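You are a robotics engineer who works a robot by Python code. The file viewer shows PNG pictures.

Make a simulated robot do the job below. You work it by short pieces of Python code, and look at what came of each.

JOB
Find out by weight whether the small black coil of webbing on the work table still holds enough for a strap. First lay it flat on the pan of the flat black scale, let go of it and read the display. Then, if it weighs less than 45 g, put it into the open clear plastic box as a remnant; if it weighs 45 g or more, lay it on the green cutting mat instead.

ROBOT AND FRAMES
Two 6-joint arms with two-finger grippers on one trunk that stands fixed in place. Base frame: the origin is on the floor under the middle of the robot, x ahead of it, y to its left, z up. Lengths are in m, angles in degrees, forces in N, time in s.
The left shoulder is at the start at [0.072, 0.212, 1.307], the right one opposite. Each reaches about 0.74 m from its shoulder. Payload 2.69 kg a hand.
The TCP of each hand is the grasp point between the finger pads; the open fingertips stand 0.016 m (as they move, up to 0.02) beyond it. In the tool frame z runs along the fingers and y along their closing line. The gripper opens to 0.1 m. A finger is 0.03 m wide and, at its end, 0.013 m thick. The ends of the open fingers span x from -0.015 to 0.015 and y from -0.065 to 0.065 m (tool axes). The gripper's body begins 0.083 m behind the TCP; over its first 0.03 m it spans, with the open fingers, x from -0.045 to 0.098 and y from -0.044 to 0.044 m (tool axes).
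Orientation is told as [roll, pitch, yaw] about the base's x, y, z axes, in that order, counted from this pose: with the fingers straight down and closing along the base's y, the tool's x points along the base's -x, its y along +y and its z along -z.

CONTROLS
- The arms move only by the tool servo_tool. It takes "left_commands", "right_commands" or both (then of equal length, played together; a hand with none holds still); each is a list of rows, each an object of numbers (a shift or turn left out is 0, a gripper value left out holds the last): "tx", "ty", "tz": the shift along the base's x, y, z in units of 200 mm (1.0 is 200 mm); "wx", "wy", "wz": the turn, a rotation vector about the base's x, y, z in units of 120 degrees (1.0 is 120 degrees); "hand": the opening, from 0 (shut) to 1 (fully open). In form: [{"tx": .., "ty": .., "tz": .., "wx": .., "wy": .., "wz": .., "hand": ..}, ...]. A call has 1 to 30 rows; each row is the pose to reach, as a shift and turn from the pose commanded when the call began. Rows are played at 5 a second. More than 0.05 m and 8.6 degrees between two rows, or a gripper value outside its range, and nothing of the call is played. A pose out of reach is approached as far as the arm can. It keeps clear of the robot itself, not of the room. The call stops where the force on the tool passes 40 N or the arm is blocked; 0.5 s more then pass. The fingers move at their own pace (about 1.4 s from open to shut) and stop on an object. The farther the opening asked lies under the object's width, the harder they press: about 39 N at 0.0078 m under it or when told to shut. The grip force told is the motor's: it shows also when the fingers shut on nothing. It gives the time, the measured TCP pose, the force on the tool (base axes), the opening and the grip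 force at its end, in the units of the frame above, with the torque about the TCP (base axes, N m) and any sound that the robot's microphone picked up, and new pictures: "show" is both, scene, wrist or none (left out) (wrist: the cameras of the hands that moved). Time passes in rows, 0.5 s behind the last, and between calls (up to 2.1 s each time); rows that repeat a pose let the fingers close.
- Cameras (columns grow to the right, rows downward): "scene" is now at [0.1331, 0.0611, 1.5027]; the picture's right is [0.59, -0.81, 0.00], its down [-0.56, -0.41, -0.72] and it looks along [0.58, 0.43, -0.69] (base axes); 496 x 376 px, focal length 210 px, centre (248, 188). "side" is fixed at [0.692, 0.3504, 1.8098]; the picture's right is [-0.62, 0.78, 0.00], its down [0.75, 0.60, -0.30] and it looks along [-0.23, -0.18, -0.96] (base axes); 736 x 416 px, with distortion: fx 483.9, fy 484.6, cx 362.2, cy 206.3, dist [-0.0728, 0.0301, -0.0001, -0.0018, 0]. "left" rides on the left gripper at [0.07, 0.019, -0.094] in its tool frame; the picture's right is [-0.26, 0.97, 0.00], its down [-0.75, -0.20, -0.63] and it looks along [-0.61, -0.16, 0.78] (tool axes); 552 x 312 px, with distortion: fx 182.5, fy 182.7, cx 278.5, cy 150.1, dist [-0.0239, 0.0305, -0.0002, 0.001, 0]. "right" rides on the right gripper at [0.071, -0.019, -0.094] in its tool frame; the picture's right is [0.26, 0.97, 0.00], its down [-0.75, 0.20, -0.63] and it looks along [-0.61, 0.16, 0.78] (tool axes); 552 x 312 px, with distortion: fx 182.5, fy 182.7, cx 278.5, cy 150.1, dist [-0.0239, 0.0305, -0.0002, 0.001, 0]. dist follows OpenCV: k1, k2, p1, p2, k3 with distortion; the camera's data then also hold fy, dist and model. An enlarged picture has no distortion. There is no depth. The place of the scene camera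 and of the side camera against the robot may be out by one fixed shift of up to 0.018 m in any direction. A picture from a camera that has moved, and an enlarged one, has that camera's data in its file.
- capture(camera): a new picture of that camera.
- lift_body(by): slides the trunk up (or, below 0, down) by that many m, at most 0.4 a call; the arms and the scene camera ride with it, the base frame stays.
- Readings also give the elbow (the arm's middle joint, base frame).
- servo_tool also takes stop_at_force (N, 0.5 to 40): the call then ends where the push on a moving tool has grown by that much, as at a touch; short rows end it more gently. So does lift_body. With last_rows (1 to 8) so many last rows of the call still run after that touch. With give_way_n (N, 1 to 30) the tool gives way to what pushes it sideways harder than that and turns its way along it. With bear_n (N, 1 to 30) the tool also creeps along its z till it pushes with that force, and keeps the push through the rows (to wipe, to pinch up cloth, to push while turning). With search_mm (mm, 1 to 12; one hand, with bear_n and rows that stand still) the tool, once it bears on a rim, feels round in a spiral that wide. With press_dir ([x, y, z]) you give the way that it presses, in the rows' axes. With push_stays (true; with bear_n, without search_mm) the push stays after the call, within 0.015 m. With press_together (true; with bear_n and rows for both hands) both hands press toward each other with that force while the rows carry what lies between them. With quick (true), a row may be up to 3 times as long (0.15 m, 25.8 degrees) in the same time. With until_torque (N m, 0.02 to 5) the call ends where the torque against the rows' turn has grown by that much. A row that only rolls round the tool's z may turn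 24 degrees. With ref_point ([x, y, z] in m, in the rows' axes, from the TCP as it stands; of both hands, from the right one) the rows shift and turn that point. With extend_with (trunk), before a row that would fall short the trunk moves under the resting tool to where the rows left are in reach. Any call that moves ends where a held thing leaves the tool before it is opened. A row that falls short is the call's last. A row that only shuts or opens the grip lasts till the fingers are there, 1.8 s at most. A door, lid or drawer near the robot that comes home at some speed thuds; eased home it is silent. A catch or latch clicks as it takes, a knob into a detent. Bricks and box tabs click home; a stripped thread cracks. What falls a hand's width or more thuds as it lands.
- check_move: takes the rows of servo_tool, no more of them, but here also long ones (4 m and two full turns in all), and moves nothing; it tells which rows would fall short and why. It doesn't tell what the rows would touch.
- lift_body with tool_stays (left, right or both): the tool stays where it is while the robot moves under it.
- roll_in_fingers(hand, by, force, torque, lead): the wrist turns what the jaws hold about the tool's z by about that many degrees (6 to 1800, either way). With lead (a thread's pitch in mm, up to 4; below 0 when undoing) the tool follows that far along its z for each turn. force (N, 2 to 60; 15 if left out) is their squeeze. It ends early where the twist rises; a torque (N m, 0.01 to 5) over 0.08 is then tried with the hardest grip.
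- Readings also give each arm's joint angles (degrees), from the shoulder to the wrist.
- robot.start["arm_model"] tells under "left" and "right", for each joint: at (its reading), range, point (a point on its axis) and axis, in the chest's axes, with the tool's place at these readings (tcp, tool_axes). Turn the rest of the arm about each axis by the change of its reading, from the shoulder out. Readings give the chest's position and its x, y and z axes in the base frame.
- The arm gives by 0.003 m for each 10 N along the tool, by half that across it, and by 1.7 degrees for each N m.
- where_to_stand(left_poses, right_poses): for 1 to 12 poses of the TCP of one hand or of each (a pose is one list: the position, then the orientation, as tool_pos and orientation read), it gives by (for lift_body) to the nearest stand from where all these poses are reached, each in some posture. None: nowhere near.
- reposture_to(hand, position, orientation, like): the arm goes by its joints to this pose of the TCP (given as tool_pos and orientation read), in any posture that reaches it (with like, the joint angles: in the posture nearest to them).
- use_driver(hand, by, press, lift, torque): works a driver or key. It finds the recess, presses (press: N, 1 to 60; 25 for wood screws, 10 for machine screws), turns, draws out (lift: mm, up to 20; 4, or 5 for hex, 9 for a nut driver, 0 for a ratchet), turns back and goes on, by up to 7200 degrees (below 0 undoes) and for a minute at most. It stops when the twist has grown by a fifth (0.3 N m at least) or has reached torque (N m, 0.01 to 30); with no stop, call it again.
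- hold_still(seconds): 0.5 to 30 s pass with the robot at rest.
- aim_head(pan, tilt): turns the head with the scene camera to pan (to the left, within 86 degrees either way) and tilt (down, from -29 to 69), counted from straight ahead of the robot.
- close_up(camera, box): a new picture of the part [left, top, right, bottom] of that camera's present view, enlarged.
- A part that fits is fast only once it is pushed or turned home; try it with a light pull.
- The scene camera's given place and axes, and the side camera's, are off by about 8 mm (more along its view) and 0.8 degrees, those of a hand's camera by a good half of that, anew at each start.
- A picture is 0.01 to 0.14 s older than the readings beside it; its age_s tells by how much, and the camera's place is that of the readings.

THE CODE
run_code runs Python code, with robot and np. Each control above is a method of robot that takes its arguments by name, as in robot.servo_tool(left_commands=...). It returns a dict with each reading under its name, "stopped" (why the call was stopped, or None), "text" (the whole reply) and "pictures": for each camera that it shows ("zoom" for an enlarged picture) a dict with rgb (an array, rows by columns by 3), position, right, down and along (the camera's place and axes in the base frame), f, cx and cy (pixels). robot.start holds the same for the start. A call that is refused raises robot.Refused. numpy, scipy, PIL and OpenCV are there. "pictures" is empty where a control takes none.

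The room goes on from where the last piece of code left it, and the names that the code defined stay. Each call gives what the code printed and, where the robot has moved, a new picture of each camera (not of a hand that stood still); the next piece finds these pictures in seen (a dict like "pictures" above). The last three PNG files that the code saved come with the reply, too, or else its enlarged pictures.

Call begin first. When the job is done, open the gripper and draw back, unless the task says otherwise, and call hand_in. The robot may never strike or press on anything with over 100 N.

Request:
begin()

```text
The code runs in /workdir/runs/start0.
time: 0.0
left_tool_pos: [0.2827, 0.2552, 1.2807]
left_orientation: [0.0, -0.1, 0.0]
left_force: [-0.5, 0.3, -0.1]
left_moment: [0.01, 0.01, -0.01]
left_width: 0.1
left_finger_force: 0.1
left_joint angles: [5.7, 146.6, 0.0, 121.5, -35.8, 69.2, -160.4]
left_elbow: [0.0812, 0.3716, 1.5487]
right_tool_pos: [0.524, 0.0475, 1.2811]
right_orientation: [0.0, 0.1, 0.0]
right_force: [1.2, 0.1, -0.3]
right_moment: [0.01, 0.0, 0.01]
right_width: 0.1
right_finger_force: 0.0
right_joint angles: [112.3, 1.1, 0.0, 3.8, -156.0, 108.9, -155.6]
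right_elbow: [0.3342, -0.0871, 1.4335]
trunk travel left (down, up): [-0.865, 0.075]
chest position: [0.0, 0.0005, 1.3069]
chest axes: [[1.0, 0.0004, -0.0001], [-0.0004, 1.0, -0.0002], [0.0001, 0.0002, 1.0]]
head pan, tilt: [36.2, 43.7]
at 0 s; pictures: scene, right, left, side
```

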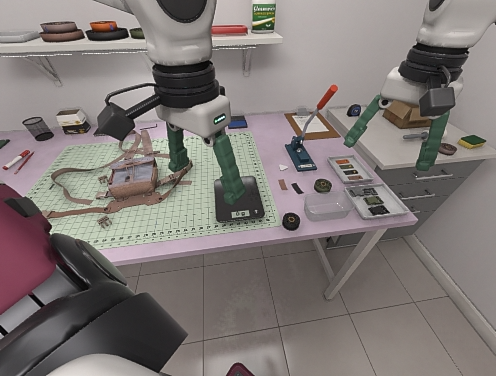

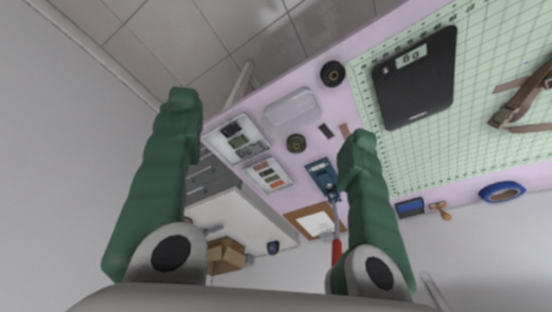

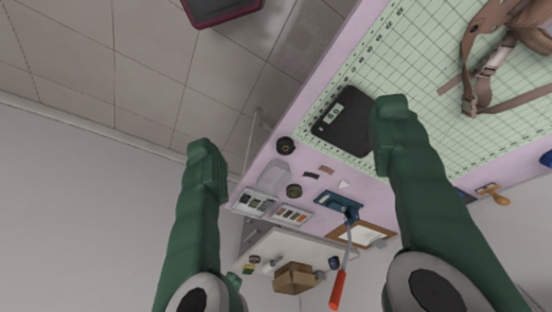

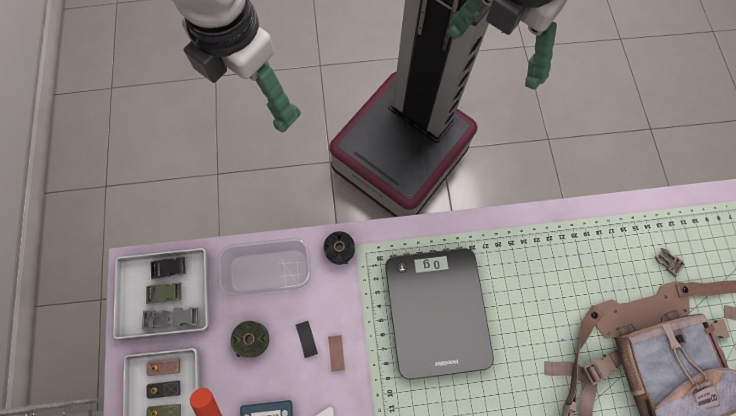

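```python
print(robot.start.keys())
for k,v in robot.start['pictures'].items():
    print(k,{a:b for a,b in v.items() if a!='rgb'})
print(robot.start['arm_model'])
a=robot.close_up(camera='side',box=[200,205,400,375])
b=robot.close_up(camera='side',box=[310,220,370,276])
c=robot.close_up(camera='scene',box=[200,160,370,250])
```

```text
dict_keys(['stopped', 'text', 'time', 'left_tool_pos', 'left_orientation', 'left_force', 'left_moment', 'left_width', 'left_finger_force', 'left_joint angles', 'left_elbow', 'right_tool_pos', 'right_orientation', 'right_force', 'right_moment', 'right_width', 'right_finger_force', 'right_joint angles', 'right_elbow', 'trunk travel left (down, up)', 'chest position', 'chest axes', 'head pan, tilt', 'pictures', 'arm_model'])
scene {'position': array([0.1331, 0.0611, 1.5027]), 'right': array([ 0.5916, -0.8062,  0.    ]), 'down': array([-0.5575, -0.4091, -0.7224]), 'along': array([ 0.5825,  0.4274, -0.6915]), 'f': 209.6, 'cx': 248.0, 'cy': 188.0, 'age_s': 0.035}
right {'position': array([0.4547, 0.0288, 1.3744]), 'right': array([-2.581e-01,  9.661e-01,  3.000e-04]), 'down': array([0.7492, 0.1999, 0.6315]), 'along': array([ 0.61  ,  0.1632, -0.7755]), 'f': 182.5, 'cx': 278.5, 'cy': 150.1, 'fy': 182.7, 'dist': array([-0.0239,  0.0305, -0.0002,  0.001 ,  0.    ]), 'model': 'radial', 'age_s': 0.028}
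left {'position': array([0.2127, 0.2745, 1.3762]), 'right': array([ 2.570e-01,  9.664e-01, -5.000e-04]), 'down': array([ 0.7501, -0.1991,  0.6306]), 'along': array([ 0.6093, -0.1624, -0.7761]), 'f': 182.5, 'cx': 278.5, 'cy': 150.1, 'fy': 182.7, 'dist': array([-0.0239,  0.0305, -0.0002,  0.001 ,  0.    ]), 'model': 'radial', 'age_s': 0.032}
side {'position': array([0.692 , 0.3504, 1.8098]), 'right': array([-0.6232,  0.7821,  0.    ]), 'down': array([ 0.747 ,  0.5952, -0.2964]), 'along': array([-0.2318, -0.1847, -0.9551]), 'f': 483.9, 'cx': 362.2, 'cy': 206.3, 'fy': 484.6, 'dist': array([-0.0728,  0.0301, -0.0001, -0.0018,  0.    ]), 'model': 'radial', 'age_s': 0.041}
{'left': {'at': [5.68, 146.57, 0.0, 121.53, -35.81, 69.25, -160.43], 'range': [[-66.0, 170.0], [-23.0, 147.0], [0.0, 0.0], [2.0, 144.0], [-164.0, 164.0], [-115.0, 115.0], [-172.0, 172.0]], 'point': [[0.0698, 0.1478, 0.0001], [0.0717, 0.212, 0.0002], [0.0663, 0.2596, 0.072], [0.081, 0.3699, 0.242], [0.1602, 0.3588, 0.2362], [0.2821, 0.2551, 0.1795], [0.2821, 0.2551, 0.1245]], 'axis': [[0.0, -0.9553, -0.2957], [0.9951, -0.0293, 0.0947], [0.0, 0.0, 0.0], [0.0766, 0.8335, -0.5472], [-0.881, 0.3135, 0.3542], [0.3352, 0.9421, 0.0], [-0.0001, 0.0001, 1.0]], 'slides': [False, False, False, False, False, False, False], 'tcp': [0.2821, 0.255, -0.0255], 'tool_axes': [[-1.0, 0.0003, -0.0001], [0.0003, 1.0, -0.0001], [0.0001, -0.0001, -1.0]]}, 'right': {'at': [112.35, 1.07, 0.0, 3.81, -156.0, 108.93, -155.6], 'range': [[-66.0, 170.0], [-23.0, 147.0], [0.0, 0.0], [2.0, 144.0], [-164.0, 164.0], [-115.0, 115.0], [-172.0, 172.0]], 'point': [[0.0698, -0.1482, 0.0], [0.0874, -0.2047, 0.0251], [0.164, -0.1725, 0.0481], [0.3325, -0.0899, 0.1262], [0.4094, -0.0673, 0.127], [0.5237, 0.047, 0.179], [0.5238, 0.0471, 0.124]], 'axis':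 [[0.0, -0.9554, 0.2954], [0.3804, -0.2732, -0.8836], [0.0, 0.0, 0.0], [0.2567, -0.8867, 0.3846], [0.8612, 0.3904, 0.3253], [-0.4129, 0.9108, 0.0], [0.0009, 0.0004, -1.0]], 'slides': [False, False, False, False, False, False, False], 'tcp': [0.5239, 0.0471, -0.026], 'tool_axes': [[-1.0, 0.0003, -0.0009], [0.0003, 1.0, 0.0004], [0.0009, 0.0004, -1.0]]}}
at 0 s; pictures: 002_zoom.png, 003_zoom.png, 004_zoom.png
```

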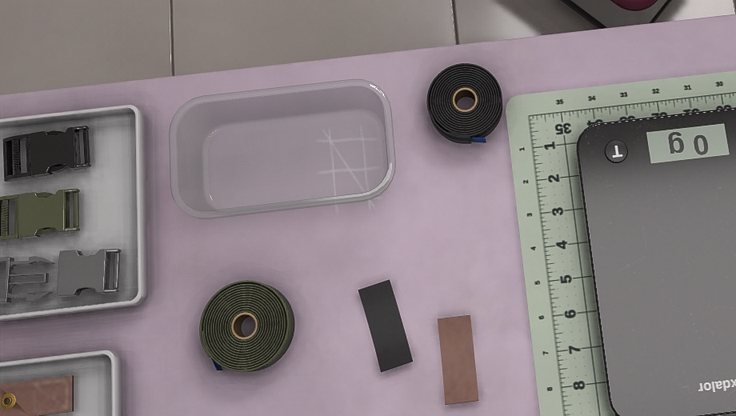

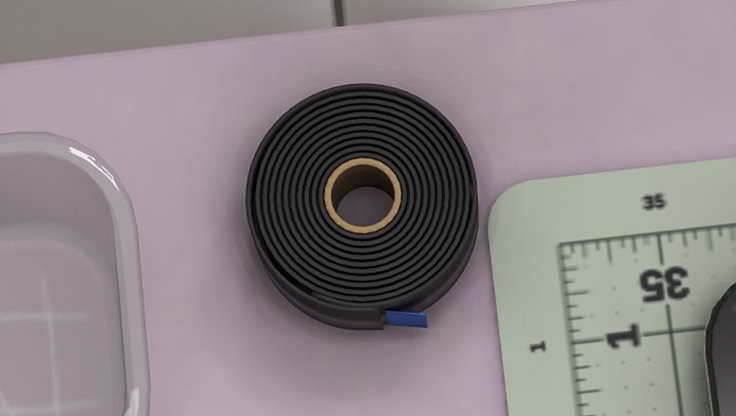

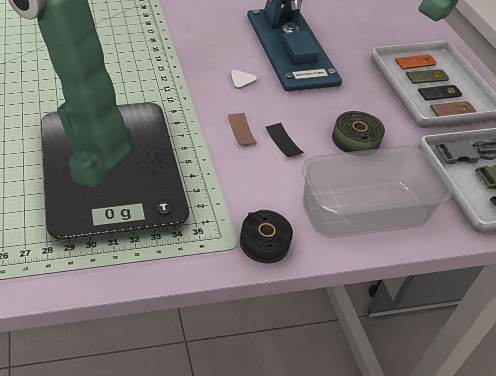

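```python
import cv2
from PIL import Image
from scipy.spatial.transform import Rotation as Rot
def ray(p,u,v):
    fx=p['f']; fy=p.get('fy',fx)
    if 'dist' in p and p['dist'] is not None:
        K=np.array([[fx,0,p['cx']],[0,fy,p['cy']],[0,0,1]])
        x,y=cv2.undistortPoints(np.array([[[u,v]]],float),K,np.array(p['dist'],float))[0,0]
    else:
        x=(u-p['cx'])/fx; y=(v-p['cy'])/fy
    d=np.array(p['along'])+x*np.array(p['right'])+y*np.array(p['down'])
    return np.array(p['position']),d/np.linalg.norm(d)
def onz(p,u,v,z):
    o,d=ray(p,u,v); return o+d*(z-o[2])/d[2]
def tri(rs):
    A=np.zeros((3,3));b_=np.zeros(3)
    for o,d in rs:
        M=np.eye(3)-np.outer(d,d);A+=M;b_+=M@o
    x=np.linalg.solve(A,b_)
    return x,[round(float(np.linalg.norm(np.cross(x-o,d))),4) for o,d in rs]
def proj(p,X):
    d=np.array(X)-p['position']; z=d@p['along']; x=d@p['right']/z; y=d@p['down']/z
    if 'dist' in p and p['dist'] is not None:
        k1,k2,p1,p2,k3=p['dist']; r=x*x+y*y; s=1+k1*r+k2*r*r
        x,y=x*s+2*p1*x*y+p2*(r+2*x*x), y*s+p1*(r+2*y*y)+2*p2*x*y
    return np.array([p['cx']+p['f']*x,p['cy']+p.get('fy',p['f'])*y])
A=a['pictures']['zoom'];B=b['pictures']['zoom'];C=c['pictures']['zoom']
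print({k:v for k,v in B.items() if k!='rgb'})
print(tri([ray(B,363,195),ray(C,267,230)]))
R1=robot.close_up(camera='right',box=[260,20,470,140])['pictures']['zoom']
L1=robot.close_up(camera='left',box=[220,80,400,215])['pictures']['zoom']
```

```text
{'position': array([0.692 , 0.3504, 1.8098]), 'right': array([-0.6232,  0.7821,  0.    ]), 'down': array([ 0.747 ,  0.5952, -0.2964]), 'along': array([-0.2318, -0.1847, -0.9551]), 'f': 3588.7, 'cx': 532.9, 'cy': -101.4, 'age_s': 0.041}
(array([0.5674493 , 0.19889852, 0.94474402]), [0.001, 0.001])
at 0 s; pictures: 005_zoom.png, 006_zoom.png
```

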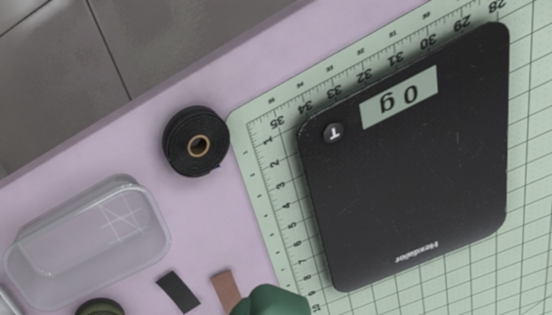

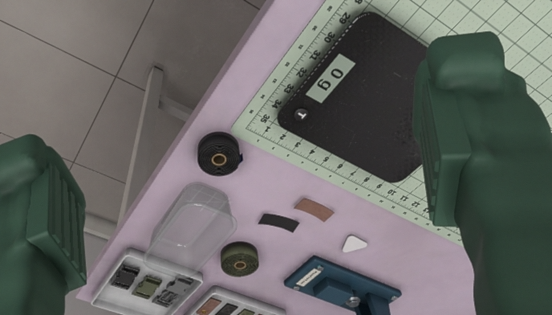

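```python
print('coil',tri([ray(B,363,195),ray(C,267,230),ray(R1,198,145),ray(L1,219,159)]))
print('coil hands',tri([ray(R1,198,145),ray(L1,219,159)]))
print('T btn',tri([ray(A,616,151),ray(C,164,207),ray(R1,333,133),ray(L1,301,115)]))
print('T btn hands',tri([ray(R1,333,133),ray(L1,301,115)]))
print('olive',tri([ray(A,245,325),ray(C,359,126),ray(L1,240,265)]))
print('brown',tri([ray(A,458,360),ray(C,242,129),ray(L1,314,209)]))
print('blackstrip',tri([ray(A,385,326),ray(C,284,140),ray(L1,278,222),ray(R1,178,291)]))
print('mat corner grid',tri([ray(B,559,243),ray(R1,247,122),ray(L1,245,128)]))
S=robot.start['pictures']['side']
for n,(u,v) in dict(sc1=(385,254),sc2=(474,247),sc3=(495,370),sc4=(398,380),disp=(431,264),pan=(442,320)).items(): print(n,onz(S,u,v,0.94))
for n,(u,v) in dict(b1=(168,100),b2=(390,78),b3=(398,195),b4=(175,220)).items(): print(n,onz(A,u,v,0.965))
print(np.linalg.norm(onz(B,247,200,0.945)-onz(B,478,195,0.945)))
print(onz(B,428,320,0.94),onz(B,385,320,0.94))
```

```text
coil (array([0.56229637, 0.19781045, 0.93275158]), [0.0043, 0.0115, 0.014, 0.0067])
coil hands (array([0.55789829, 0.19808867, 0.92494451]), [0.0082, 0.0082])
T btn (array([0.52142512, 0.31243828, 0.93098088]), [0.0044, 0.012, 0.0146, 0.0067])
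T btn hands (array([0.51716751, 0.31362704, 0.92224878]), [0.0085, 0.0085])
olive (array([0.79367919, 0.18203198, 0.93869705]), [0.0038, 0.0069, 0.008])
brown (array([0.71692823, 0.31644375, 0.91609417]), [0.0042, 0.0076, 0.0089])
blackstrip (array([0.72827607, 0.25668775, 0.91078155]), [0.0048, 0.014, 0.0055, 0.0165])
mat corner grid (array([0.535701  , 0.24020085, 0.89888865]), [0.0047, 0.0094, 0.0081])
sc1 [0.52622313 0.27162554 0.94      ]
sc2 [0.41375828 0.39235682 0.94      ]
sc3 [0.5689128  0.54569075 0.94      ]
sc4 [0.68535347 0.42357037 0.94      ]
disp [0.48871215 0.3486166  0.94      ]
pan [0.55715688 0.42320838 0.94      ]
b1 [0.70755553 0.0304461  0.965     ]
b2 [0.59279525 0.14772756 0.965     ]
b3 [0.65507047 0.2083676  0.965     ]
b4 [0.76810681 0.09510947 0.965     ]
0.056812361088805274
[0.58140381 0.22943303 0.94      ] [0.58796503 0.22119887 0.94      ]
at 0 s; pictures: none, as the robot has not moved
```

```python
for nm,pos in dict(coil=[0.565,0.198,0.93],pan=[0.555,0.42,0.955],box=[0.67,0.13,0.94],mat=[0.42,0.56,0.935]).items():
    for ori in ([0,0,0],[0,-10,0],[0,-20,0],[0,-30,0],[0,-15,20],[0,-25,20],[0,-25,43],[0,-35,43]):
        try:
            r=robot.where_to_stand(left_poses=[pos+ori])
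            print(nm,ori,r['text'][:200].replace('\n',' | '))
        except Exception as e: print(nm,ori,'ERR',e)
```

```text
coil [0, 0, 0] by: -0.1
coil [0, -10, 0] by: -0.1
coil [0, -20, 0] by: -0.1
coil [0, -30, 0] by: -0.1
coil [0, -15, 20] by: -0.1
coil [0, -25, 20] by: -0.1
coil [0, -25, 43] by: -0.1
coil [0, -35, 43] by: -0.1
pan [0, 0, 0] by: None
pan [0, -10, 0] by: -0.1
pan [0, -20, 0] by: -0.1
pan [0, -30, 0] by: -0.2
pan [0, -15, 20] by: -0.1
pan [0, -25, 20] by: -0.1
pan [0, -25, 43] by: -0.1
pan [0, -35, 43] by: -0.1
box [0, 0, 0] by: None
box [0, -10, 0] by: None
box [0, -20, 0] by: None
box [0, -30, 0] by: -0.1
box [0, -15, 20] by: None
box [0, -25, 20] by: None
box [0, -25, 43] by: None
box [0, -35, 43] by: None
mat [0, 0, 0] by: -0.1
mat [0, -10, 0] by: -0.1
mat [0, -20, 0] by: -0.2
mat [0, -30, 0] by: -0.2
mat [0, -15, 20] by: -0.2
mat [0, -25, 20] by: -0.1
mat [0, -25, 43] by: -0.1
mat [0, -35, 43] by: 0.0
at 0 s; pictures: scene, side
```

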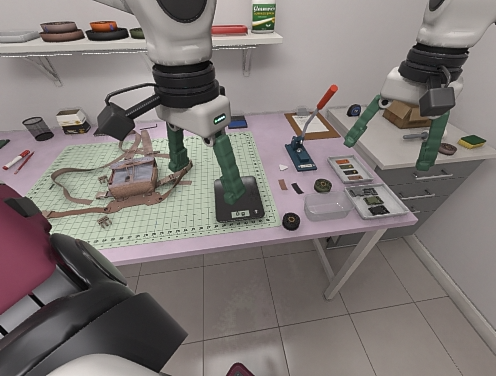

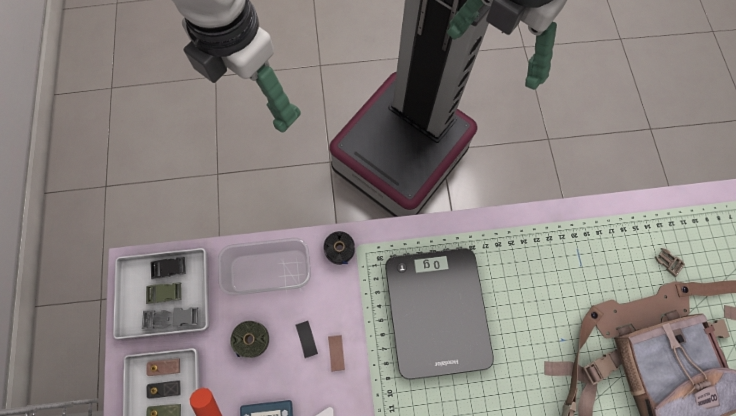

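```python
R0=np.diag([-1.,1,-1])
def Rm(ori): return Rot.from_euler('xyz',ori,degrees=True).as_matrix()@R0
state={'r':robot.start}
def upd(r):
    state['r']=r; return r
def pose(h): 
    r=state['r']; return np.array(r[h+'_tool_pos'],float),np.array(r[h+'_orientation'],float)
cmd={h:pose(h) for h in('left','right')}
def rows_to(h,pos,ori,step=0.03,astep=6,hand=None,n=None,frm=None):
    p0,o0=frm if frm is not None else cmd[h]
    dp=np.array(pos,float)-p0
    rv=Rot.from_matrix(Rm(ori)@Rm(o0).T).as_rotvec(degrees=True)
    if n is None: n=int(max(1,np.ceil(np.linalg.norm(dp)/step),np.ceil(np.linalg.norm(rv)/astep)))
    rows=[]
    for i in range(1,n+1):
        s=i/n
        d=dict(tx=dp[0]*s/.2,ty=dp[1]*s/.2,tz=dp[2]*s/.2,wx=rv[0]*s/120,wy=rv[1]*s/120,wz=rv[2]*s/120)
        d={k:float(v) for k,v in d.items()}
        if hand is not None: d['hand']=float(hand)
        rows.append(d)
    return rows
def brief(r,h):
    print('t',r['time'],'stopped',r['stopped'],'|',h,r[h+'_tool_pos'],r[h+'_orientation'],'F',r[h+'_force'],'w',r[h+'_width'],'ff',r[h+'_finger_force'],'q',r[h+'_joint angles'],'elb',r[h+'_elbow'],'chest',r['chest position'])
def chk(h,pos,ori,**k):
    r=robot.check_move(**{h+'_commands':rows_to(h,pos,ori,**k)}); print(r['text']); return r
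def move(h,pos,ori,step=0.03,astep=6,hand=None,n=None,**k):
    rows=rows_to(h,pos,ori,step,astep,hand,n)
    r=upd(robot.servo_tool(**{h+'_commands':rows},**k))
    p,o=pose(h)
    if r['stopped'] is None and np.linalg.norm(p-np.array(pos))<0.004: cmd[h]=(np.array(pos,float),np.array(ori,float))
    else: cmd[h]=(p,o); print('!!',r['text'])
    brief(r,h); return r
chk('right',[0.36,-0.22,1.28],[0,0,0])
chk('right',[0.36,-0.22,1.28],[0,0,-30])
chk('left',[0.50,0.21,1.2],[0,-15,0])
chk('left',[0.50,0.21,1.2],[0,-15,20])
```

```text
right hand would fall short: row 1, 2, 3, 4, 5, 6, 7, 8, 9, 10, 11 (row 1: joint 3 at its end (1 is at the shoulder); short by 0.027 m and 0.0 degrees; no clear posture reaches the last pose from here; it does with the tool turned by [30.0, 0.0, 0.0] degrees about the base axes; with extend_with the robot looks for a place from which the rows are in reach)
right hand would fall short: row 1, 2, 3, 4, 5, 6, 7, 8, 9, 10, 11 (row 1: joint 3 at its end (1 is at the shoulder); short by 0.027 m and 3.0 degrees; no clear posture reaches the last pose from here; it does with the tool turned by [29.0, 8.0, 0.0] degrees about the base axes; with extend_with the robot looks for a place from which the rows are in reach)
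left hand would fall short: row 1, 2, 3, 4, 5, 6, 7, 8 (row 1: joint 2 at its end (1 is at the shoulder); short by 0.026 m and 2.0 degrees; no clear posture reaches the last pose from here; it does with the tool turned by [-29.0, 0.0, -8.0] degrees about the base axes; with extend_with the robot looks for a place from which the rows are in reach)
left hand would fall short: row 1, 2, 3, 4, 5, 6, 7, 8 (row 1: joint 2 at its end (1 is at the shoulder); short by 0.027 m and 3.0 degrees; no clear posture reaches the last pose from here; it does with the tool turned by [-27.0, -10.0, -8.0] degrees about the base axes; with extend_with the robot looks for a place from which the rows are in reach)
at 0 s; pictures: scene, side
```

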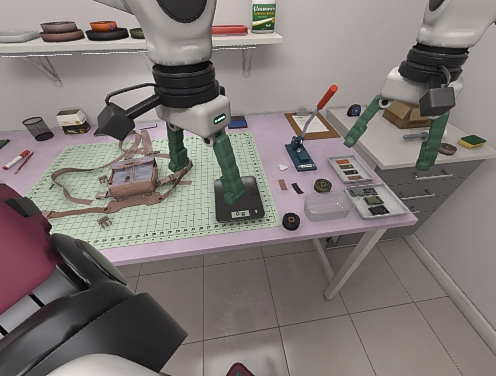

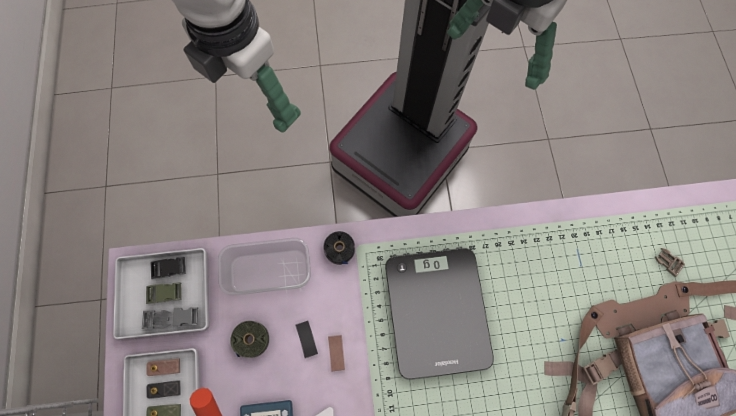

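```python
from scipy.optimize import least_squares
AM=robot.start['arm_model']
def fk(h,q,chz=1.3069,full=False):
    m=AM[h]; R=np.eye(3); t=np.zeros(3); pts=[]
    for i in range(7):
        ax=np.array(m['axis'][i]); p=np.array(m['point'][i])
        pts.append(R@p+t+[0,0,chz])
        if np.linalg.norm(ax)<.1: continue
        Ri=Rot.from_rotvec(ax/np.linalg.norm(ax)*np.radians(q[i]-m['at'][i])).as_matrix()
        t=R@(p-Ri@p)+t; R=R@Ri
    P=R@np.array(m['tcp'])+t+[0,0,chz]; RR=R@np.array(m['tool_axes']).T
    return (P,RR,pts) if full else (P,RR)
idx=[0,1,3,4,5,6]
def ik(h,pos,ori,chz,q0):
    rg=np.array(AM[h]['range'])[idx]; Rt=Rm(ori)
    def f(x):
        q=np.zeros(7);q[idx]=x;P,R=fk(h,q,chz)
        return np.r_[P-pos,0.2*Rot.from_matrix(R@Rt.T).as_rotvec()]
    s=least_squares(f,np.clip(np.array(q0)[idx],rg[:,0]+.01,rg[:,1]-.01),bounds=(rg[:,0],rg[:,1]),x_scale=50,max_nfev=60)
    q=np.zeros(7);q[idx]=s.x
    return q,np.linalg.norm(s.fun)
rng=np.random.default_rng(0)
def allik(h,pos,ori,chz,N=25):
    rg=np.array(AM[h]['range']); out=[]
    for _ in range(N):
        q,e=ik(h,np.array(pos),ori,chz,rng.uniform(rg[:,0],rg[:,1]))
        if e<1e-3 and not any(np.abs(q-o).max()<3 for o in out): out.append(q)
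    return out
np.set_printoptions(precision=3,suppress=True,linewidth=150)
for pos,ori,chz in [([0.565,0.198,0.93],[0,-20,0],1.2),([0.565,0.198,1.08],[0,-20,0],1.2),([0.555,0.42,0.955],[0,-20,0],1.2),([0.555,0.42,1.05],[0,-20,0],1.2),([0.67,0.13,0.94],[0,-30,0],1.2),([0.5,0.2,1.15],[0,-20,0],1.307),([0.42,0.56,0.935],[0,-20,0],1.2)]:
    print(pos,ori,chz)
    for q in allik('left',pos,ori,chz,16): print('   ',q.round(0),fk('left',q,chz,True)[2][3])
for pos,ori,chz in [([0.4,-0.25,1.15],[0,0,0],1.307),([0.4,-0.25,1.15],[0,-30,0],1.307)]:
    print('right',pos,ori,chz)
    for q in allik('right',pos,ori,chz,16): print('   ',q.round(0),fk('right',q,chz,True)[2][3])
```

```text
[0.565, 0.198, 0.93] [0, -20, 0] 1.2
    [  41.   20.    0.   83. -161.  103. -171.] [0.293 0.283 1.021]
    [  41.    1.    0.   88.    1. -107.   12.] [0.285 0.19  0.999]
[0.565, 0.198, 1.08] [0, -20, 0] 1.2
[0.555, 0.42, 0.955] [0, -20, 0] 1.2
    [  37.   39.    0.   83.   38. -100.    6.] [0.264 0.372 1.048]
    [  39.   51.    0.   62. -132.   88.  170.] [0.253 0.413 1.09 ]
[0.555, 0.42, 1.05] [0, -20, 0] 1.2
    [  49.   56.    0.   63. -130.  100.  171.] [0.27  0.421 1.139]
    [  46.   45.    0.   86.   45. -111.   10.] [0.286 0.386 1.098]
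[0.67, 0.13, 0.94] [0, -30, 0] 1.2
    [ 58.  -3.   0.  52.  -3. -78.  19.] [0.33  0.149 1.067]
[0.5, 0.2, 1.15] [0, -20, 0] 1.307
[0.42, 0.56, 0.935] [0, -20, 0] 1.2
    [  5.  72.   0.  91.  72. -75.   2.] [0.112 0.485 1.116]
    [  9.  74.   0.  61. -99.  72. 153.] [0.124 0.487 1.127]
right [0.4, -0.25, 1.15] [0, 0, 0] 1.307
right [0.4, -0.25, 1.15] [0, -30, 0] 1.307
at 0 s; pictures: none, as the robot has not moved
```

```python
r=upd(robot.aim_head(pan=-30,tilt=35))
Image.fromarray(r['pictures']['scene']['rgb']).save('right_side.png')
r=upd(robot.aim_head(pan=25,tilt=45))
def oriof(R): return Rot.from_matrix(R@R0.T).as_euler('xyz',degrees=True)
for q in ([40,30,0,90,0,-70,0],[50,40,0,80,-150,80,-150],[60,40,0,70,-156,90,-155],[70,50,0,60,-140,90,-155]):
    P,R,pts=fk('right',q,1.307,True); print(q,P,oriof(R),pts[3],pts[5])
print()
for chz in (1.307,1.27,1.24):
  for pos in ([0.565,0.198,0.93],[0.53,0.198,1.03],[0.5,0.22,1.08],[0.555,0.42,0.955],[0.555,0.42,1.03],[0.66,0.14,0.94]):
    for p in (-15,-25):
        q,e=ik('left',np.array(pos),[0,p,0],chz,[45,20,0,70,10,-90,10])
        print(chz,pos,p,q.round(0),round(e,4))
```

```text
[40, 30, 0, 90, 0, -70, 0] [ 0.647 -0.418  1.212] [-48.467 -53.022  32.849] [ 0.283 -0.33   1.142] [ 0.473 -0.348  1.294]
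[50, 40, 0, 80, -150, 80, -150] [ 0.656 -0.305  1.202] [ 21.44  -47.635 -33.299] [ 0.305 -0.361  1.204] [ 0.497 -0.291  1.33 ]
[60, 40, 0, 70, -156, 90, -155] [ 0.661 -0.329  1.227] [  9.408 -42.779 -28.834] [ 0.33  -0.348  1.245] [ 0.524 -0.292  1.376]
[70, 50, 0, 60, -140, 90, -155] [ 0.652 -0.355  1.325] [ 25.358 -39.917 -38.455] [ 0.324 -0.374  1.311] [ 0.504 -0.35   1.467]

1.307 [0.565, 0.198, 0.93] -15 [ 38.  -0.   0.  68.   0. -89.  11.] 0.0
1.307 [0.565, 0.198, 0.93] -25 [ 30.  -3.   0.  78.  -4. -82.  10.] 0.0
1.307 [0.53, 0.198, 1.03] -15 [  38.   -0.    0.   94.    0. -115.   11.] 0.0003
1.307 [0.53, 0.198, 1.03] -25 [  32.   -4.    0.  101.   -5. -107.    8.] 0.0
1.307 [0.5, 0.22, 1.08] -15 [  34.   -1.    0.  106.   -6. -115.    7.] 0.0439
1.307 [0.5, 0.22, 1.08] -25 [  31.   -2.    0.  114.   -5. -115.    6.] 0.0187
1.307 [0.555, 0.42, 0.955] -15 [ 37.  31.   0.  62.  29. -86.  -3.] 0.0
1.307 [0.555, 0.42, 0.955] -25 [ 28.  32.   0.  74.  31. -79.   0.] 0.0
1.307 [0.555, 0.42, 1.03] -15 [ 39.  36.   0.  73.  34. -99.   2.] 0.0
1.307 [0.555, 0.42, 1.03] -25 [ 31.  38.   0.  85.  36. -91.   6.] 0.0
1.307 [0.66, 0.14, 0.94] -15 [ 68.  -1.   0.  12.   5. -59.  17.] 0.0191
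1.307 [0.66, 0.14, 0.94] -25 [ 62.  -3.   0.  20.  -1. -55.  19.] 0.0
1.27 [0.565, 0.198, 0.93] -15 [ 39.   0.   0.  75.   1. -97.  11.] 0.0
1.27 [0.565, 0.198, 0.93] -25 [ 32.  -2.   0.  84.  -4. -90.  10.] 0.0
1.27 [0.53, 0.198, 1.03] -15 [  40.   -1.    0.   95.   -2. -115.   11.] 0.0219
1.27 [0.53, 0.198, 1.03] -25 [  36.   -2.    0.  105.   -4. -114.    9.] 0.0
1.27 [0.5, 0.22, 1.08] -15 [  36.   -4.    0.  108.  -13. -115.    5.] 0.0639
1.27 [0.5, 0.22, 1.08] -25 [  33.   -3.    0.  116.  -10. -115.    5.] 0.0385
1.27 [0.555, 0.42, 0.955] -15 [ 37.  33.   0.  69.  31. -93.  -1.] 0.0
1.27 [0.555, 0.42, 0.955] -25 [ 29.  35.   0.  80.  33. -85.   3.] 0.0
1.27 [0.555, 0.42, 1.03] -15 [  42.   38.    0.   77.   36. -104.    4.] 0.0
1.27 [0.555, 0.42, 1.03] -25 [ 33.  41.   0.  88.  39. -96.   8.] 0.0
1.27 [0.66, 0.14, 0.94] -15 [ 72.  -0.   0.  13.   7. -64.  17.] 0.0101
1.27 [0.66, 0.14, 0.94] -25 [ 58.  -2.   0.  38.  -1. -69.  18.] 0.0
1.24 [0.565, 0.198, 0.93] -15 [  41.    1.    0.   79.    2. -103.   12.] 0.0
1.24 [0.565, 0.198, 0.93] -25 [ 34.  -2.   0.  88.  -3. -96.  10.] 0.0
1.24 [0.53, 0.198, 1.03] -15 [  42.   -1.    0.   97.   -4. -115.   11.] 0.0386
1.24 [0.53, 0.198, 1.03] -25 [  38.   -2.    0.  106.   -5. -115.    9.] 0.0147
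1.24 [0.5, 0.22, 1.08] -15 [  38.   -7.    0.  109.  -19. -115.    2.] 0.0791
1.24 [0.5, 0.22, 1.08] -25 [  36.   -6.    0.  117.  -15. -115.    3.] 0.0537
1.24 [0.555, 0.42, 0.955] -15 [ 39.  35.   0.  73.  33. -98.   1.] 0.0
1.24 [0.555, 0.42, 0.955] -25 [ 30.  37.   0.  84.  35. -89.   5.] 0.0
1.24 [0.555, 0.42, 1.03] -15 [  44.   40.    0.   78.   38. -108.    5.] 0.0
1.24 [0.555, 0.42, 1.03] -25 [  36.   43.    0.   90.   42. -100.   10.] 0.0
1.24 [0.66, 0.14, 0.94] -15 [ 75.   0.   0.  13.   8. -69.  16.] 0.0044
1.24 [0.66, 0.14, 0.94] -25 [ 58.  -2.   0.  45.  -1. -76.  18.] 0.0
at 3 s; pictures: scene, side, right_side.png
```

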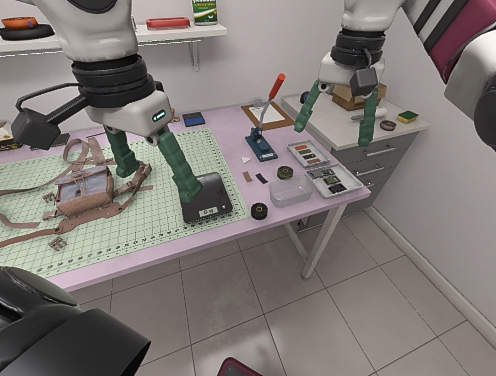

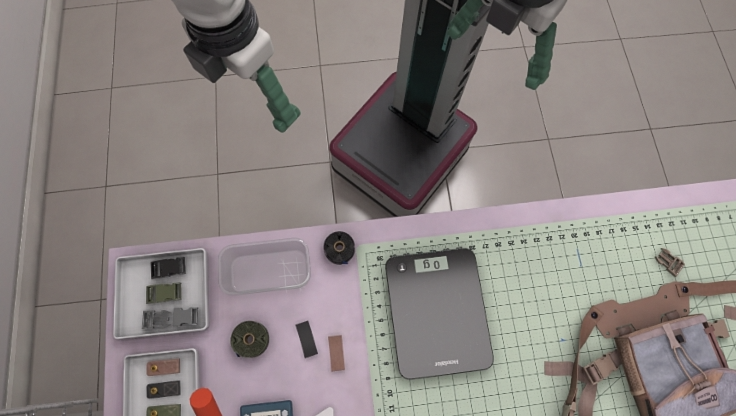

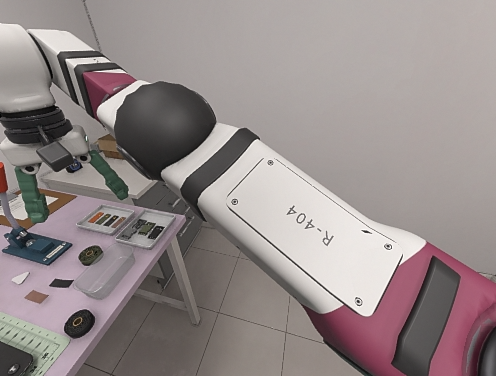

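```python
print('wall',onz(S,45,40,0),onz(S,22,300,0))
print('table edge',onz(S,110,249,0.915),onz(S,735,180,0.915))
q=[35,22,0,85,-156,100,-155]
P,R,pts=fk('right',q,1.307,True); o=oriof(R); print(P,o,pts[3],pts[5])
q0=np.array(robot.start['right_joint angles'])
for s in np.linspace(0,1,6): print(fk('right',q0+(np.array(q)-q0)*s)[0])
r=upd(robot.reposture_to(hand='right',position=P.tolist(),orientation=o.tolist(),like=[float(x) for x in q]))
print(r['text']); cmd['right']=pose('right')
```

```text
wall [ 0.531 -1.613  0.   ] [ 1.348 -0.777  0.   ]
table edge [ 0.842 -0.147  0.915] [-0.045  0.74   0.915]
[ 0.541 -0.209  1.005] [  7.95  -16.987 -17.037] [ 0.268 -0.299  1.108] [ 0.476 -0.219  1.199]
[0.524 0.047 1.281]
[0.572 0.01  1.232]
[ 0.601 -0.04   1.174]
[ 0.606 -0.098  1.113]
[ 0.585 -0.157  1.054]
[ 0.541 -0.209  1.005]
time: 6.3
left_tool_pos: [0.2829, 0.2549, 1.2805]
left_orientation: [0.0, -0.1, 0.0]
left_force: [-0.2, 0.0, 0.3]
left_moment: [0.01, 0.03, -0.01]
left_width: 0.1
left_finger_force: 0.0
left_joint angles: [5.5, 146.5, 0.0, 121.7, -35.9, 69.0, -160.3]
left_elbow: [0.0828, 0.37, 1.5514]
right_tool_pos: [0.5411, -0.2099, 1.0048]
right_orientation: [8.1, -16.9, -17.3]
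right_force: [-0.3, -0.2, -0.2]
right_moment: [0.0, 0.0, -0.02]
right_width: 0.1
right_finger_force: 0.0
right_joint angles: [34.8, 22.0, 0.0, 85.1, -155.8, 99.8, -154.8]
right_elbow: [0.2649, -0.2989, 1.1097]
trunk travel left (down, up): [-0.865, 0.075]
chest position: [0.0001, -0.0006, 1.3065]
chest axes: [[1.0, 0.0, -0.0002], [0.0, 1.0, -0.0001], [0.0002, 0.0001, 1.0]]
head pan, tilt: [25.0, 45.1]
at 6 s; pictures: scene, right, side
```

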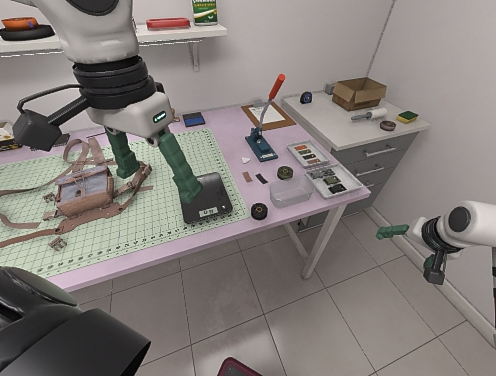

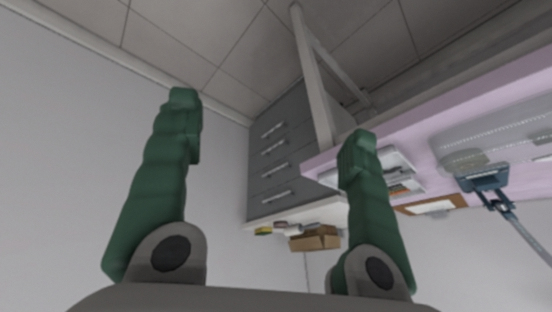

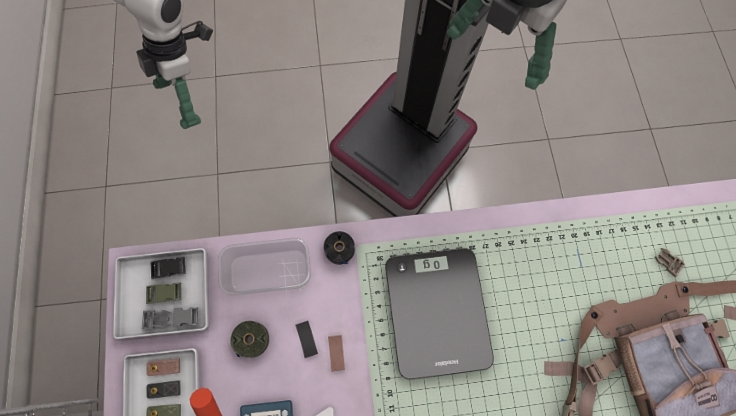

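```python
print('handle',tri([ray(seen['side'],203,400),ray(seen['scene'],281,77)]))
q0=np.array(state['r']['left_joint angles'])
for pos,ori in (([0.56,0.28,1.12],[0,-35,0]),([0.54,0.26,1.10],[0,-30,0])):
    q,e=ik('left',np.array(pos),ori,1.307,[45,20,0,70,10,-90,10]); print(q,e)
    for s in np.linspace(0,1,9):
        P,R,pts=fk('left',q0+(q-q0)*s,full=True); print('  ',P,R[:,2],pts[3])
```

```text
handle (array([0.83 , 0.25 , 1.281]), [0.0004, 0.0004])
[  36.786   18.268    0.     109.132   15.989 -108.982   15.386] 5.156104520624311e-15
   [0.282 0.255 1.28 ] [-0.001 -0.001 -1.   ] [0.082 0.37  1.549]
   [0.361 0.203 1.325] [ 0.382 -0.463 -0.8  ] [0.081 0.43  1.497]
   [0.423 0.199 1.414] [ 0.659 -0.679 -0.324] [0.093 0.472 1.432]
   [0.467 0.258 1.491] [ 0.815 -0.556  0.162] [0.115 0.493 1.36 ]
   [0.503 0.353 1.508] [ 0.892 -0.195  0.408] [0.146 0.491 1.287]
   [0.539 0.433 1.449] [0.933 0.181 0.311] [0.182 0.466 1.221]
   [0.572 0.453 1.335] [ 0.932  0.358 -0.052] [0.22  0.42  1.167]
   [0.584 0.394 1.211] [ 0.831  0.264 -0.49 ] [0.252 0.356 1.129]
   [0.56 0.28 1.12] [ 0.574  0.    -0.819] [0.275 0.279 1.108]
[  35.895   12.859    0.     110.19    11.572 -114.42    14.005] 2.15093385690435e-08
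   [0.282 0.255 1.28 ] [-0.001 -0.001 -1.   ] [0.082 0.37  1.549]
   [0.362 0.203 1.325] [ 0.39  -0.469 -0.793] [0.082 0.432 1.494]
   [0.425 0.201 1.413] [ 0.67  -0.679 -0.302] [0.094 0.475 1.426]
   [0.469 0.263 1.488] [ 0.823 -0.535  0.19 ] [0.117 0.495 1.35 ]
   [0.505 0.36  1.499] [ 0.894 -0.151  0.421] [0.149 0.489 1.274]
   [0.539 0.438 1.432] [0.927 0.234 0.293] [0.186 0.459 1.206]
   [0.568 0.45  1.311] [ 0.912  0.399 -0.101] [0.222 0.406 1.152]
   [0.574 0.382 1.186] [ 0.786  0.28  -0.551] [0.253 0.336 1.115]
   [0.54 0.26 1.1 ] [ 0.5    0.    -0.866] [0.271 0.254 1.098]
at 6 s; pictures: none, as the robot has not moved
```

```python
r=upd(robot.reposture_to(hand='left',position=[0.56,0.28,1.12],orientation=[0,-35,0],like=[36.8,18.3,0,109.1,16,-109,15.4]))
brief(r,'left'); cmd['left']=pose('left')
```

```text
t 10.8 stopped None | left [0.5605, 0.2795, 1.1194] [0.0, -35.0, -0.1] F [0.1, -0.1, 0.2] w 0.1 ff 0.0 q [36.6, 18.1, 0.0, 109.3, 15.8, -108.8, 15.3] elb [0.2745, 0.2797, 1.1101] chest [0.0001, -0.0009, 1.3065]
at 11 s; pictures: scene, left, side
```

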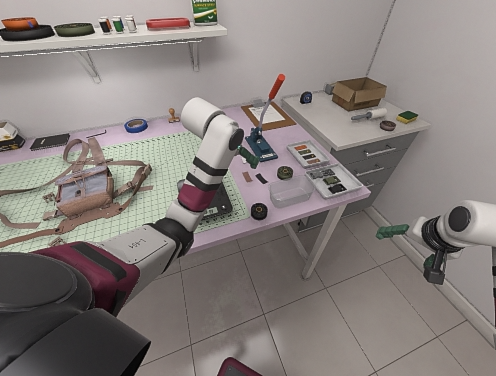

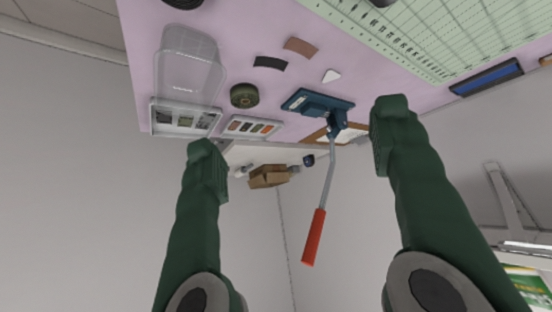

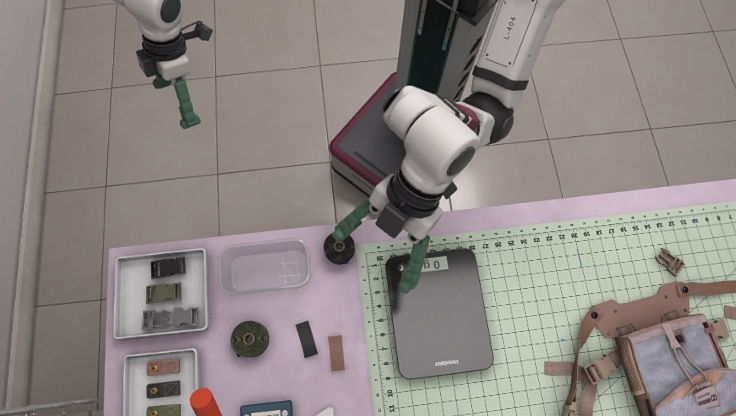

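```python
r0=chk('left',[0.53,0.2,1.02],[0,-18,0])
if 'short' not in r0['text']:
    move('left',[0.53,0.2,1.02],[0,-18,0],step=0.02,astep=4)
    V1=robot.close_up(camera='left',box=[150,20,400,161])['pictures']['zoom']
```

```text
every row is in reach
t 12.8 stopped None | left [0.5295, 0.2007, 1.0213] [-0.1, -18.1, 0.0] F [0.2, 0.8, -0.3] w 0.1 ff 0.0 q [35.1, -1.3, 0.0, 95.5, -1.5, -111.1, 10.1] elb [0.2614, 0.1871, 1.0863] chest [-0.0, -0.0008, 1.3065]
at 13 s; pictures: scene, left, side, 054_zoom.png
```

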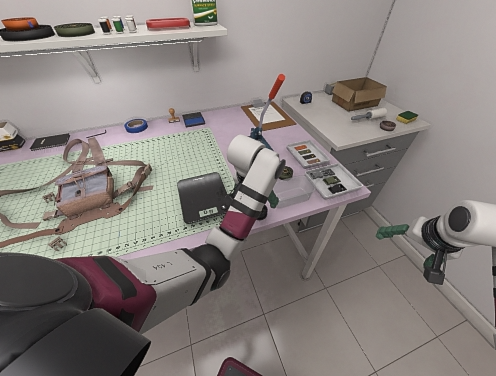

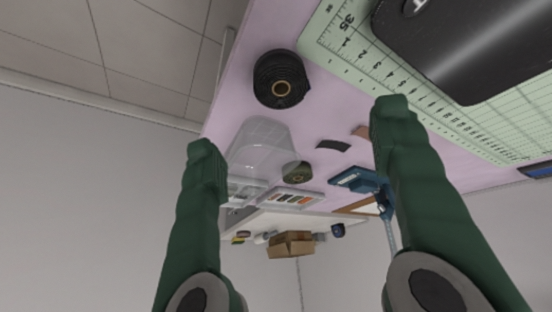

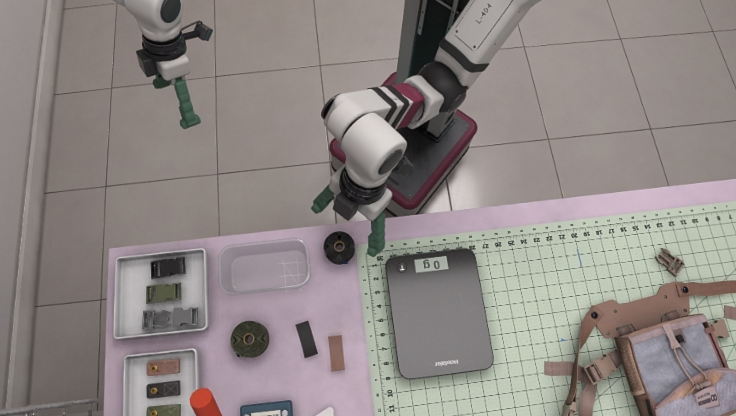

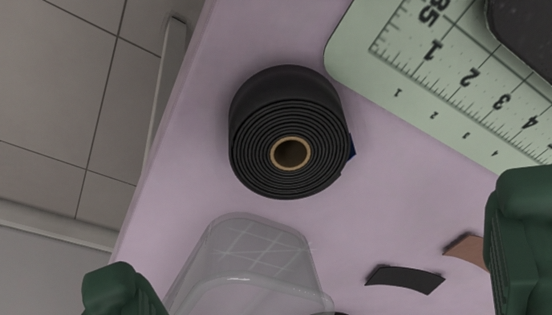

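```python
V1f=seen['left']
V1b=robot.close_up(camera='left',box=[280,0,480,113])['pictures']['zoom']
move('left',[0.50,0.31,1.02],[0,-18,0],step=0.02,astep=4)
V2=robot.close_up(camera='left',box=[80,20,330,161])['pictures']['zoom']
V2b=robot.close_up(camera='left',box=[220,0,520,170])['pictures']['zoom']
```

```text
t 14.5 stopped None | left [0.4991, 0.3114, 1.0207] [-0.2, -18.1, 0.0] F [0.2, 0.6, 0.3] w 0.1 ff 0.0 q [26.3, 20.4, 0.0, 105.9, 21.2, -112.1, 13.3] elb [0.2263, 0.3002, 1.0798] chest [-0.0, -0.0008, 1.3065]
at 14 s; pictures: scene, left, side, 056_zoom.png, 058_zoom.png, 059_zoom.png
```

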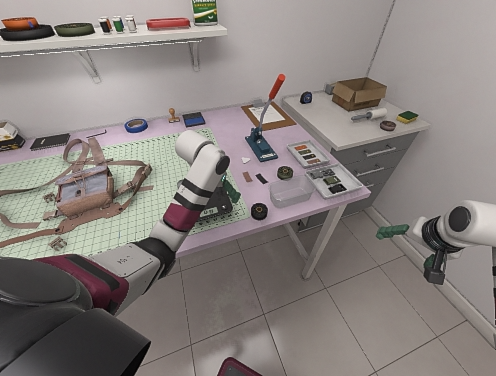

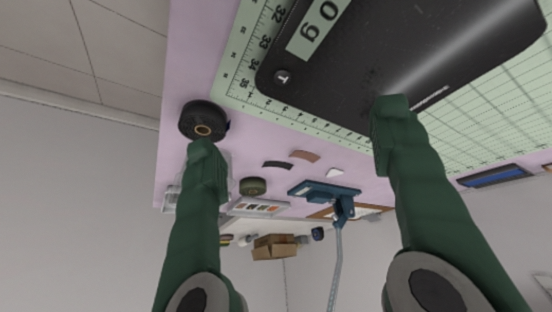

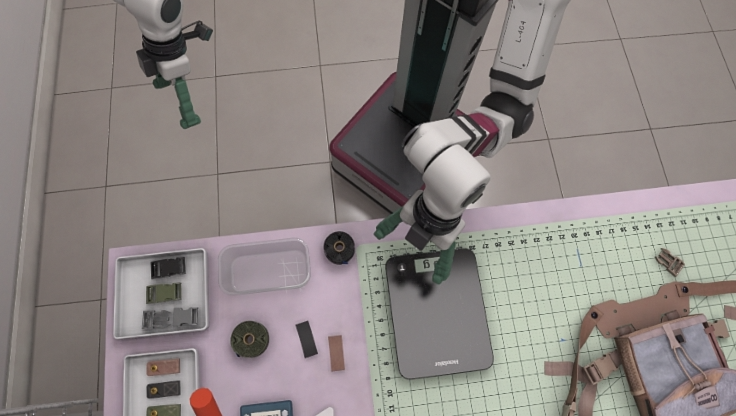

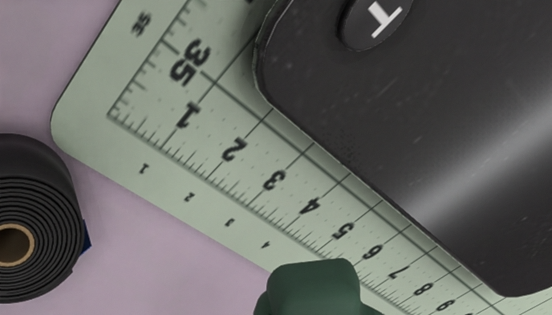

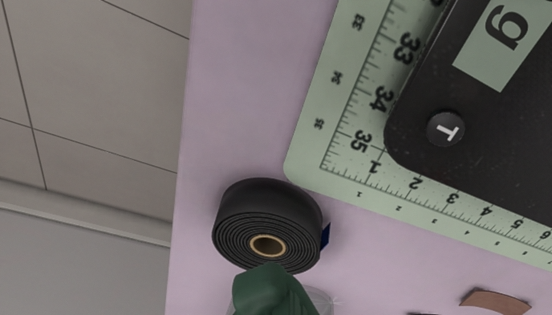

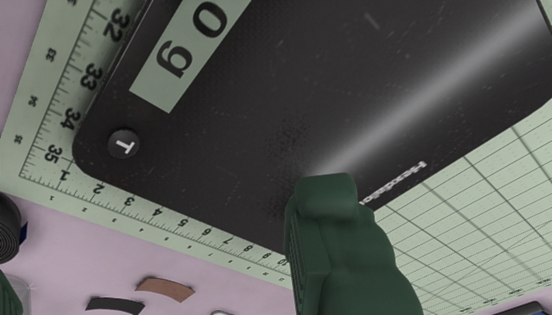

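```python
V2f=seen['left']
print('coil',tri([ray(V1,290.5,153),ray(V2,267.5,245)]), tri([ray(V1,290.5,153),ray(V2,267.5,245),ray(L1,219,159)]))
print('matcorner',tri([ray(V1b,107,115),ray(V2,320,168)]),tri([ray(V1b,107,115),ray(V2,320,168),ray(L1,245,128)]))
print('T',tri([ray(V1b,384,21),ray(V2,446,131)]),tri([ray(V1b,384,21),ray(V2,446,131),ray(L1,301,115)]))
print('brown',tri([ray(V2b,165,288),ray(L1,314,209)]))
for z in (0.93,0.935,0.94):
    pts=[onz(V1,u,v,z) for u,v in[(229,150),(350,148),(290,99),(291,199)]]
    print(z,np.array(pts),np.linalg.norm(pts[0]-pts[1]),np.linalg.norm(pts[2]-pts[3]))
```

```text
coil (array([0.554, 0.206, 0.932]), [0.0003, 0.0003]) (array([0.557, 0.205, 0.932]), [0.0018, 0.001, 0.0027])
matcorner (array([0.531, 0.248, 0.91 ]), [0.0005, 0.0005]) (array([0.532, 0.248, 0.911]), [0.0017, 0.0009, 0.0025])
T (array([0.514, 0.319, 0.932]), [0.0003, 0.0003]) (array([0.515, 0.319, 0.933]), [0.0007, 0.0015, 0.0021])
brown (array([0.721, 0.32 , 0.901]), [0.0011, 0.0011])
0.93 [[0.546 0.179 0.93 ]
 [0.562 0.233 0.93 ]
 [0.53  0.212 0.93 ]
 [0.585 0.199 0.93 ]] 0.05686831101904262 0.05656750196172788
0.935 [[0.542 0.18  0.935]
 [0.558 0.233 0.935]
 [0.527 0.212 0.935]
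 [0.58  0.2   0.935]] 0.05505952250062522 0.05476828116141844
0.94 [[0.539 0.181 0.94 ]
 [0.554 0.232 0.94 ]
 [0.524 0.212 0.94 ]
 [0.575 0.2   0.94 ]] 0.053250733982207886 0.05296906036110911
at 14 s; pictures: none, as the robot has not moved
```

```python
offs=[np.array([0.555,0.2055,0.932])-onz(B,363,195,0.932),np.array([0.531,0.248,0.91])-onz(B,559,243,0.91),np.array([0.514,0.319,0.932])-onz(A,616,151,0.932)]
print(offs); off=np.mean(offs,0)
print('coil bottom near',[onz(V1,288,65,z) for z in(0.903,0.907,0.911)])
for z in (0.945,0.955,0.965):
    print(z,'rim near V1',onz(V1,252,278,z),'side',onz(A,380,86,z)+off)
print('box bottom near',onz(V1,243,212,0.907))
print('tab',onz(B,428,320,0.928)+off,onz(V1,355,152,0.928))
for n,(u,v) in dict(sc1=(385,254),sc2=(474,247),sc3=(495,370),sc4=(398,380),disp=(431,264),pan=(441,318)).items(): print(n,onz(S,u,v,0.929)+off)
for n,(u,v) in dict(b1=(168,100),b2=(390,78),b3=(398,195),b4=(175,220)).items(): print(n,onz(A,u,v,0.955)+off)
print('disp corner',tri([ray(V2b,168,113),ray(L1,324,104)]),onz(V2b,168,113,0.929),onz(A,651,164,0.929)+off)
```

```text
[array([-0.011,  0.01 ,  0.   ]), array([-0.01 ,  0.009,  0.   ]), array([-0.012,  0.009,  0.   ])]
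coil bottom near [array([0.53 , 0.213, 0.903]), array([0.528, 0.213, 0.907]), array([0.526, 0.213, 0.911])]
0.945 rim near V1 [0.627 0.163 0.945] side [0.589 0.15  0.945]
0.955 rim near V1 [0.613 0.167 0.955] side [0.59  0.153 0.955]
0.965 rim near V1 [0.6   0.171 0.965] side [0.591 0.155 0.965]
box bottom near [0.608 0.164 0.907]
tab [0.569 0.237 0.928] [0.567 0.235 0.928]
sc1 [0.513 0.28  0.929]
sc2 [0.399 0.402 0.929]
sc3 [0.556 0.557 0.929]
sc4 [0.674 0.434 0.929]
disp [0.475 0.358 0.929]
pan [0.543 0.43  0.929]
b1 [0.697 0.036 0.955]
b2 [0.581 0.154 0.955]
b3 [0.644 0.216 0.955]
b4 [0.758 0.101 0.955]
disp corner (array([0.469, 0.339, 0.989]), [0.0022, 0.0022]) [0.505 0.344 0.929] [0.505 0.346 0.929]
at 14 s; pictures: none, as the robot has not moved
```

```python
G=[0,-15,10]
r0=chk('left',[0.548,0.2045,0.985],G)
if 'short' not in r0['text']:
    move('left',[0.548,0.2045,0.985],G,step=0.015,astep=3,hand=0.8)
    upd(robot.hold_still(seconds=0.5)); brief(state['r'],'left')
    V3=robot.close_up(camera='left',box=[170,40,420,181])['pictures']['zoom']
    S3=robot.close_up(camera='side',box=[270,190,410,270])['pictures']['zoom']
    print(proj(V3,[0.555,0.2055,0.932]),proj(V3,pose('left')[0]))
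```

```text
every row is in reach
t 16.8 stopped None | left [0.546, 0.204, 0.9862] [0.1, -15.1, 10.0] F [1.0, 0.2, 0.7] w 0.0801 ff 0.1 q [37.3, -1.0, 0.0, 82.5, -3.1, -103.9, 20.1] elb [0.2696, 0.1848, 1.0935] chest [0.0002, -0.0011, 1.3065]
t 17.3 stopped None | left [0.5462, 0.204, 0.9857] [0.1, -15.1, 10.0] F [0.8, -0.6, -0.7] w 0.0801 ff 0.1 q [37.3, -1.0, 0.0, 82.5, -3.0, -103.8, 20.1] elb [0.2696, 0.1848, 1.0935] chest [0.0002, -0.0009, 1.3065]
[233.675 138.23 ] [236.309 232.689]
at 17 s; pictures: scene, left, side, 064_zoom.png, 065_zoom.png
```

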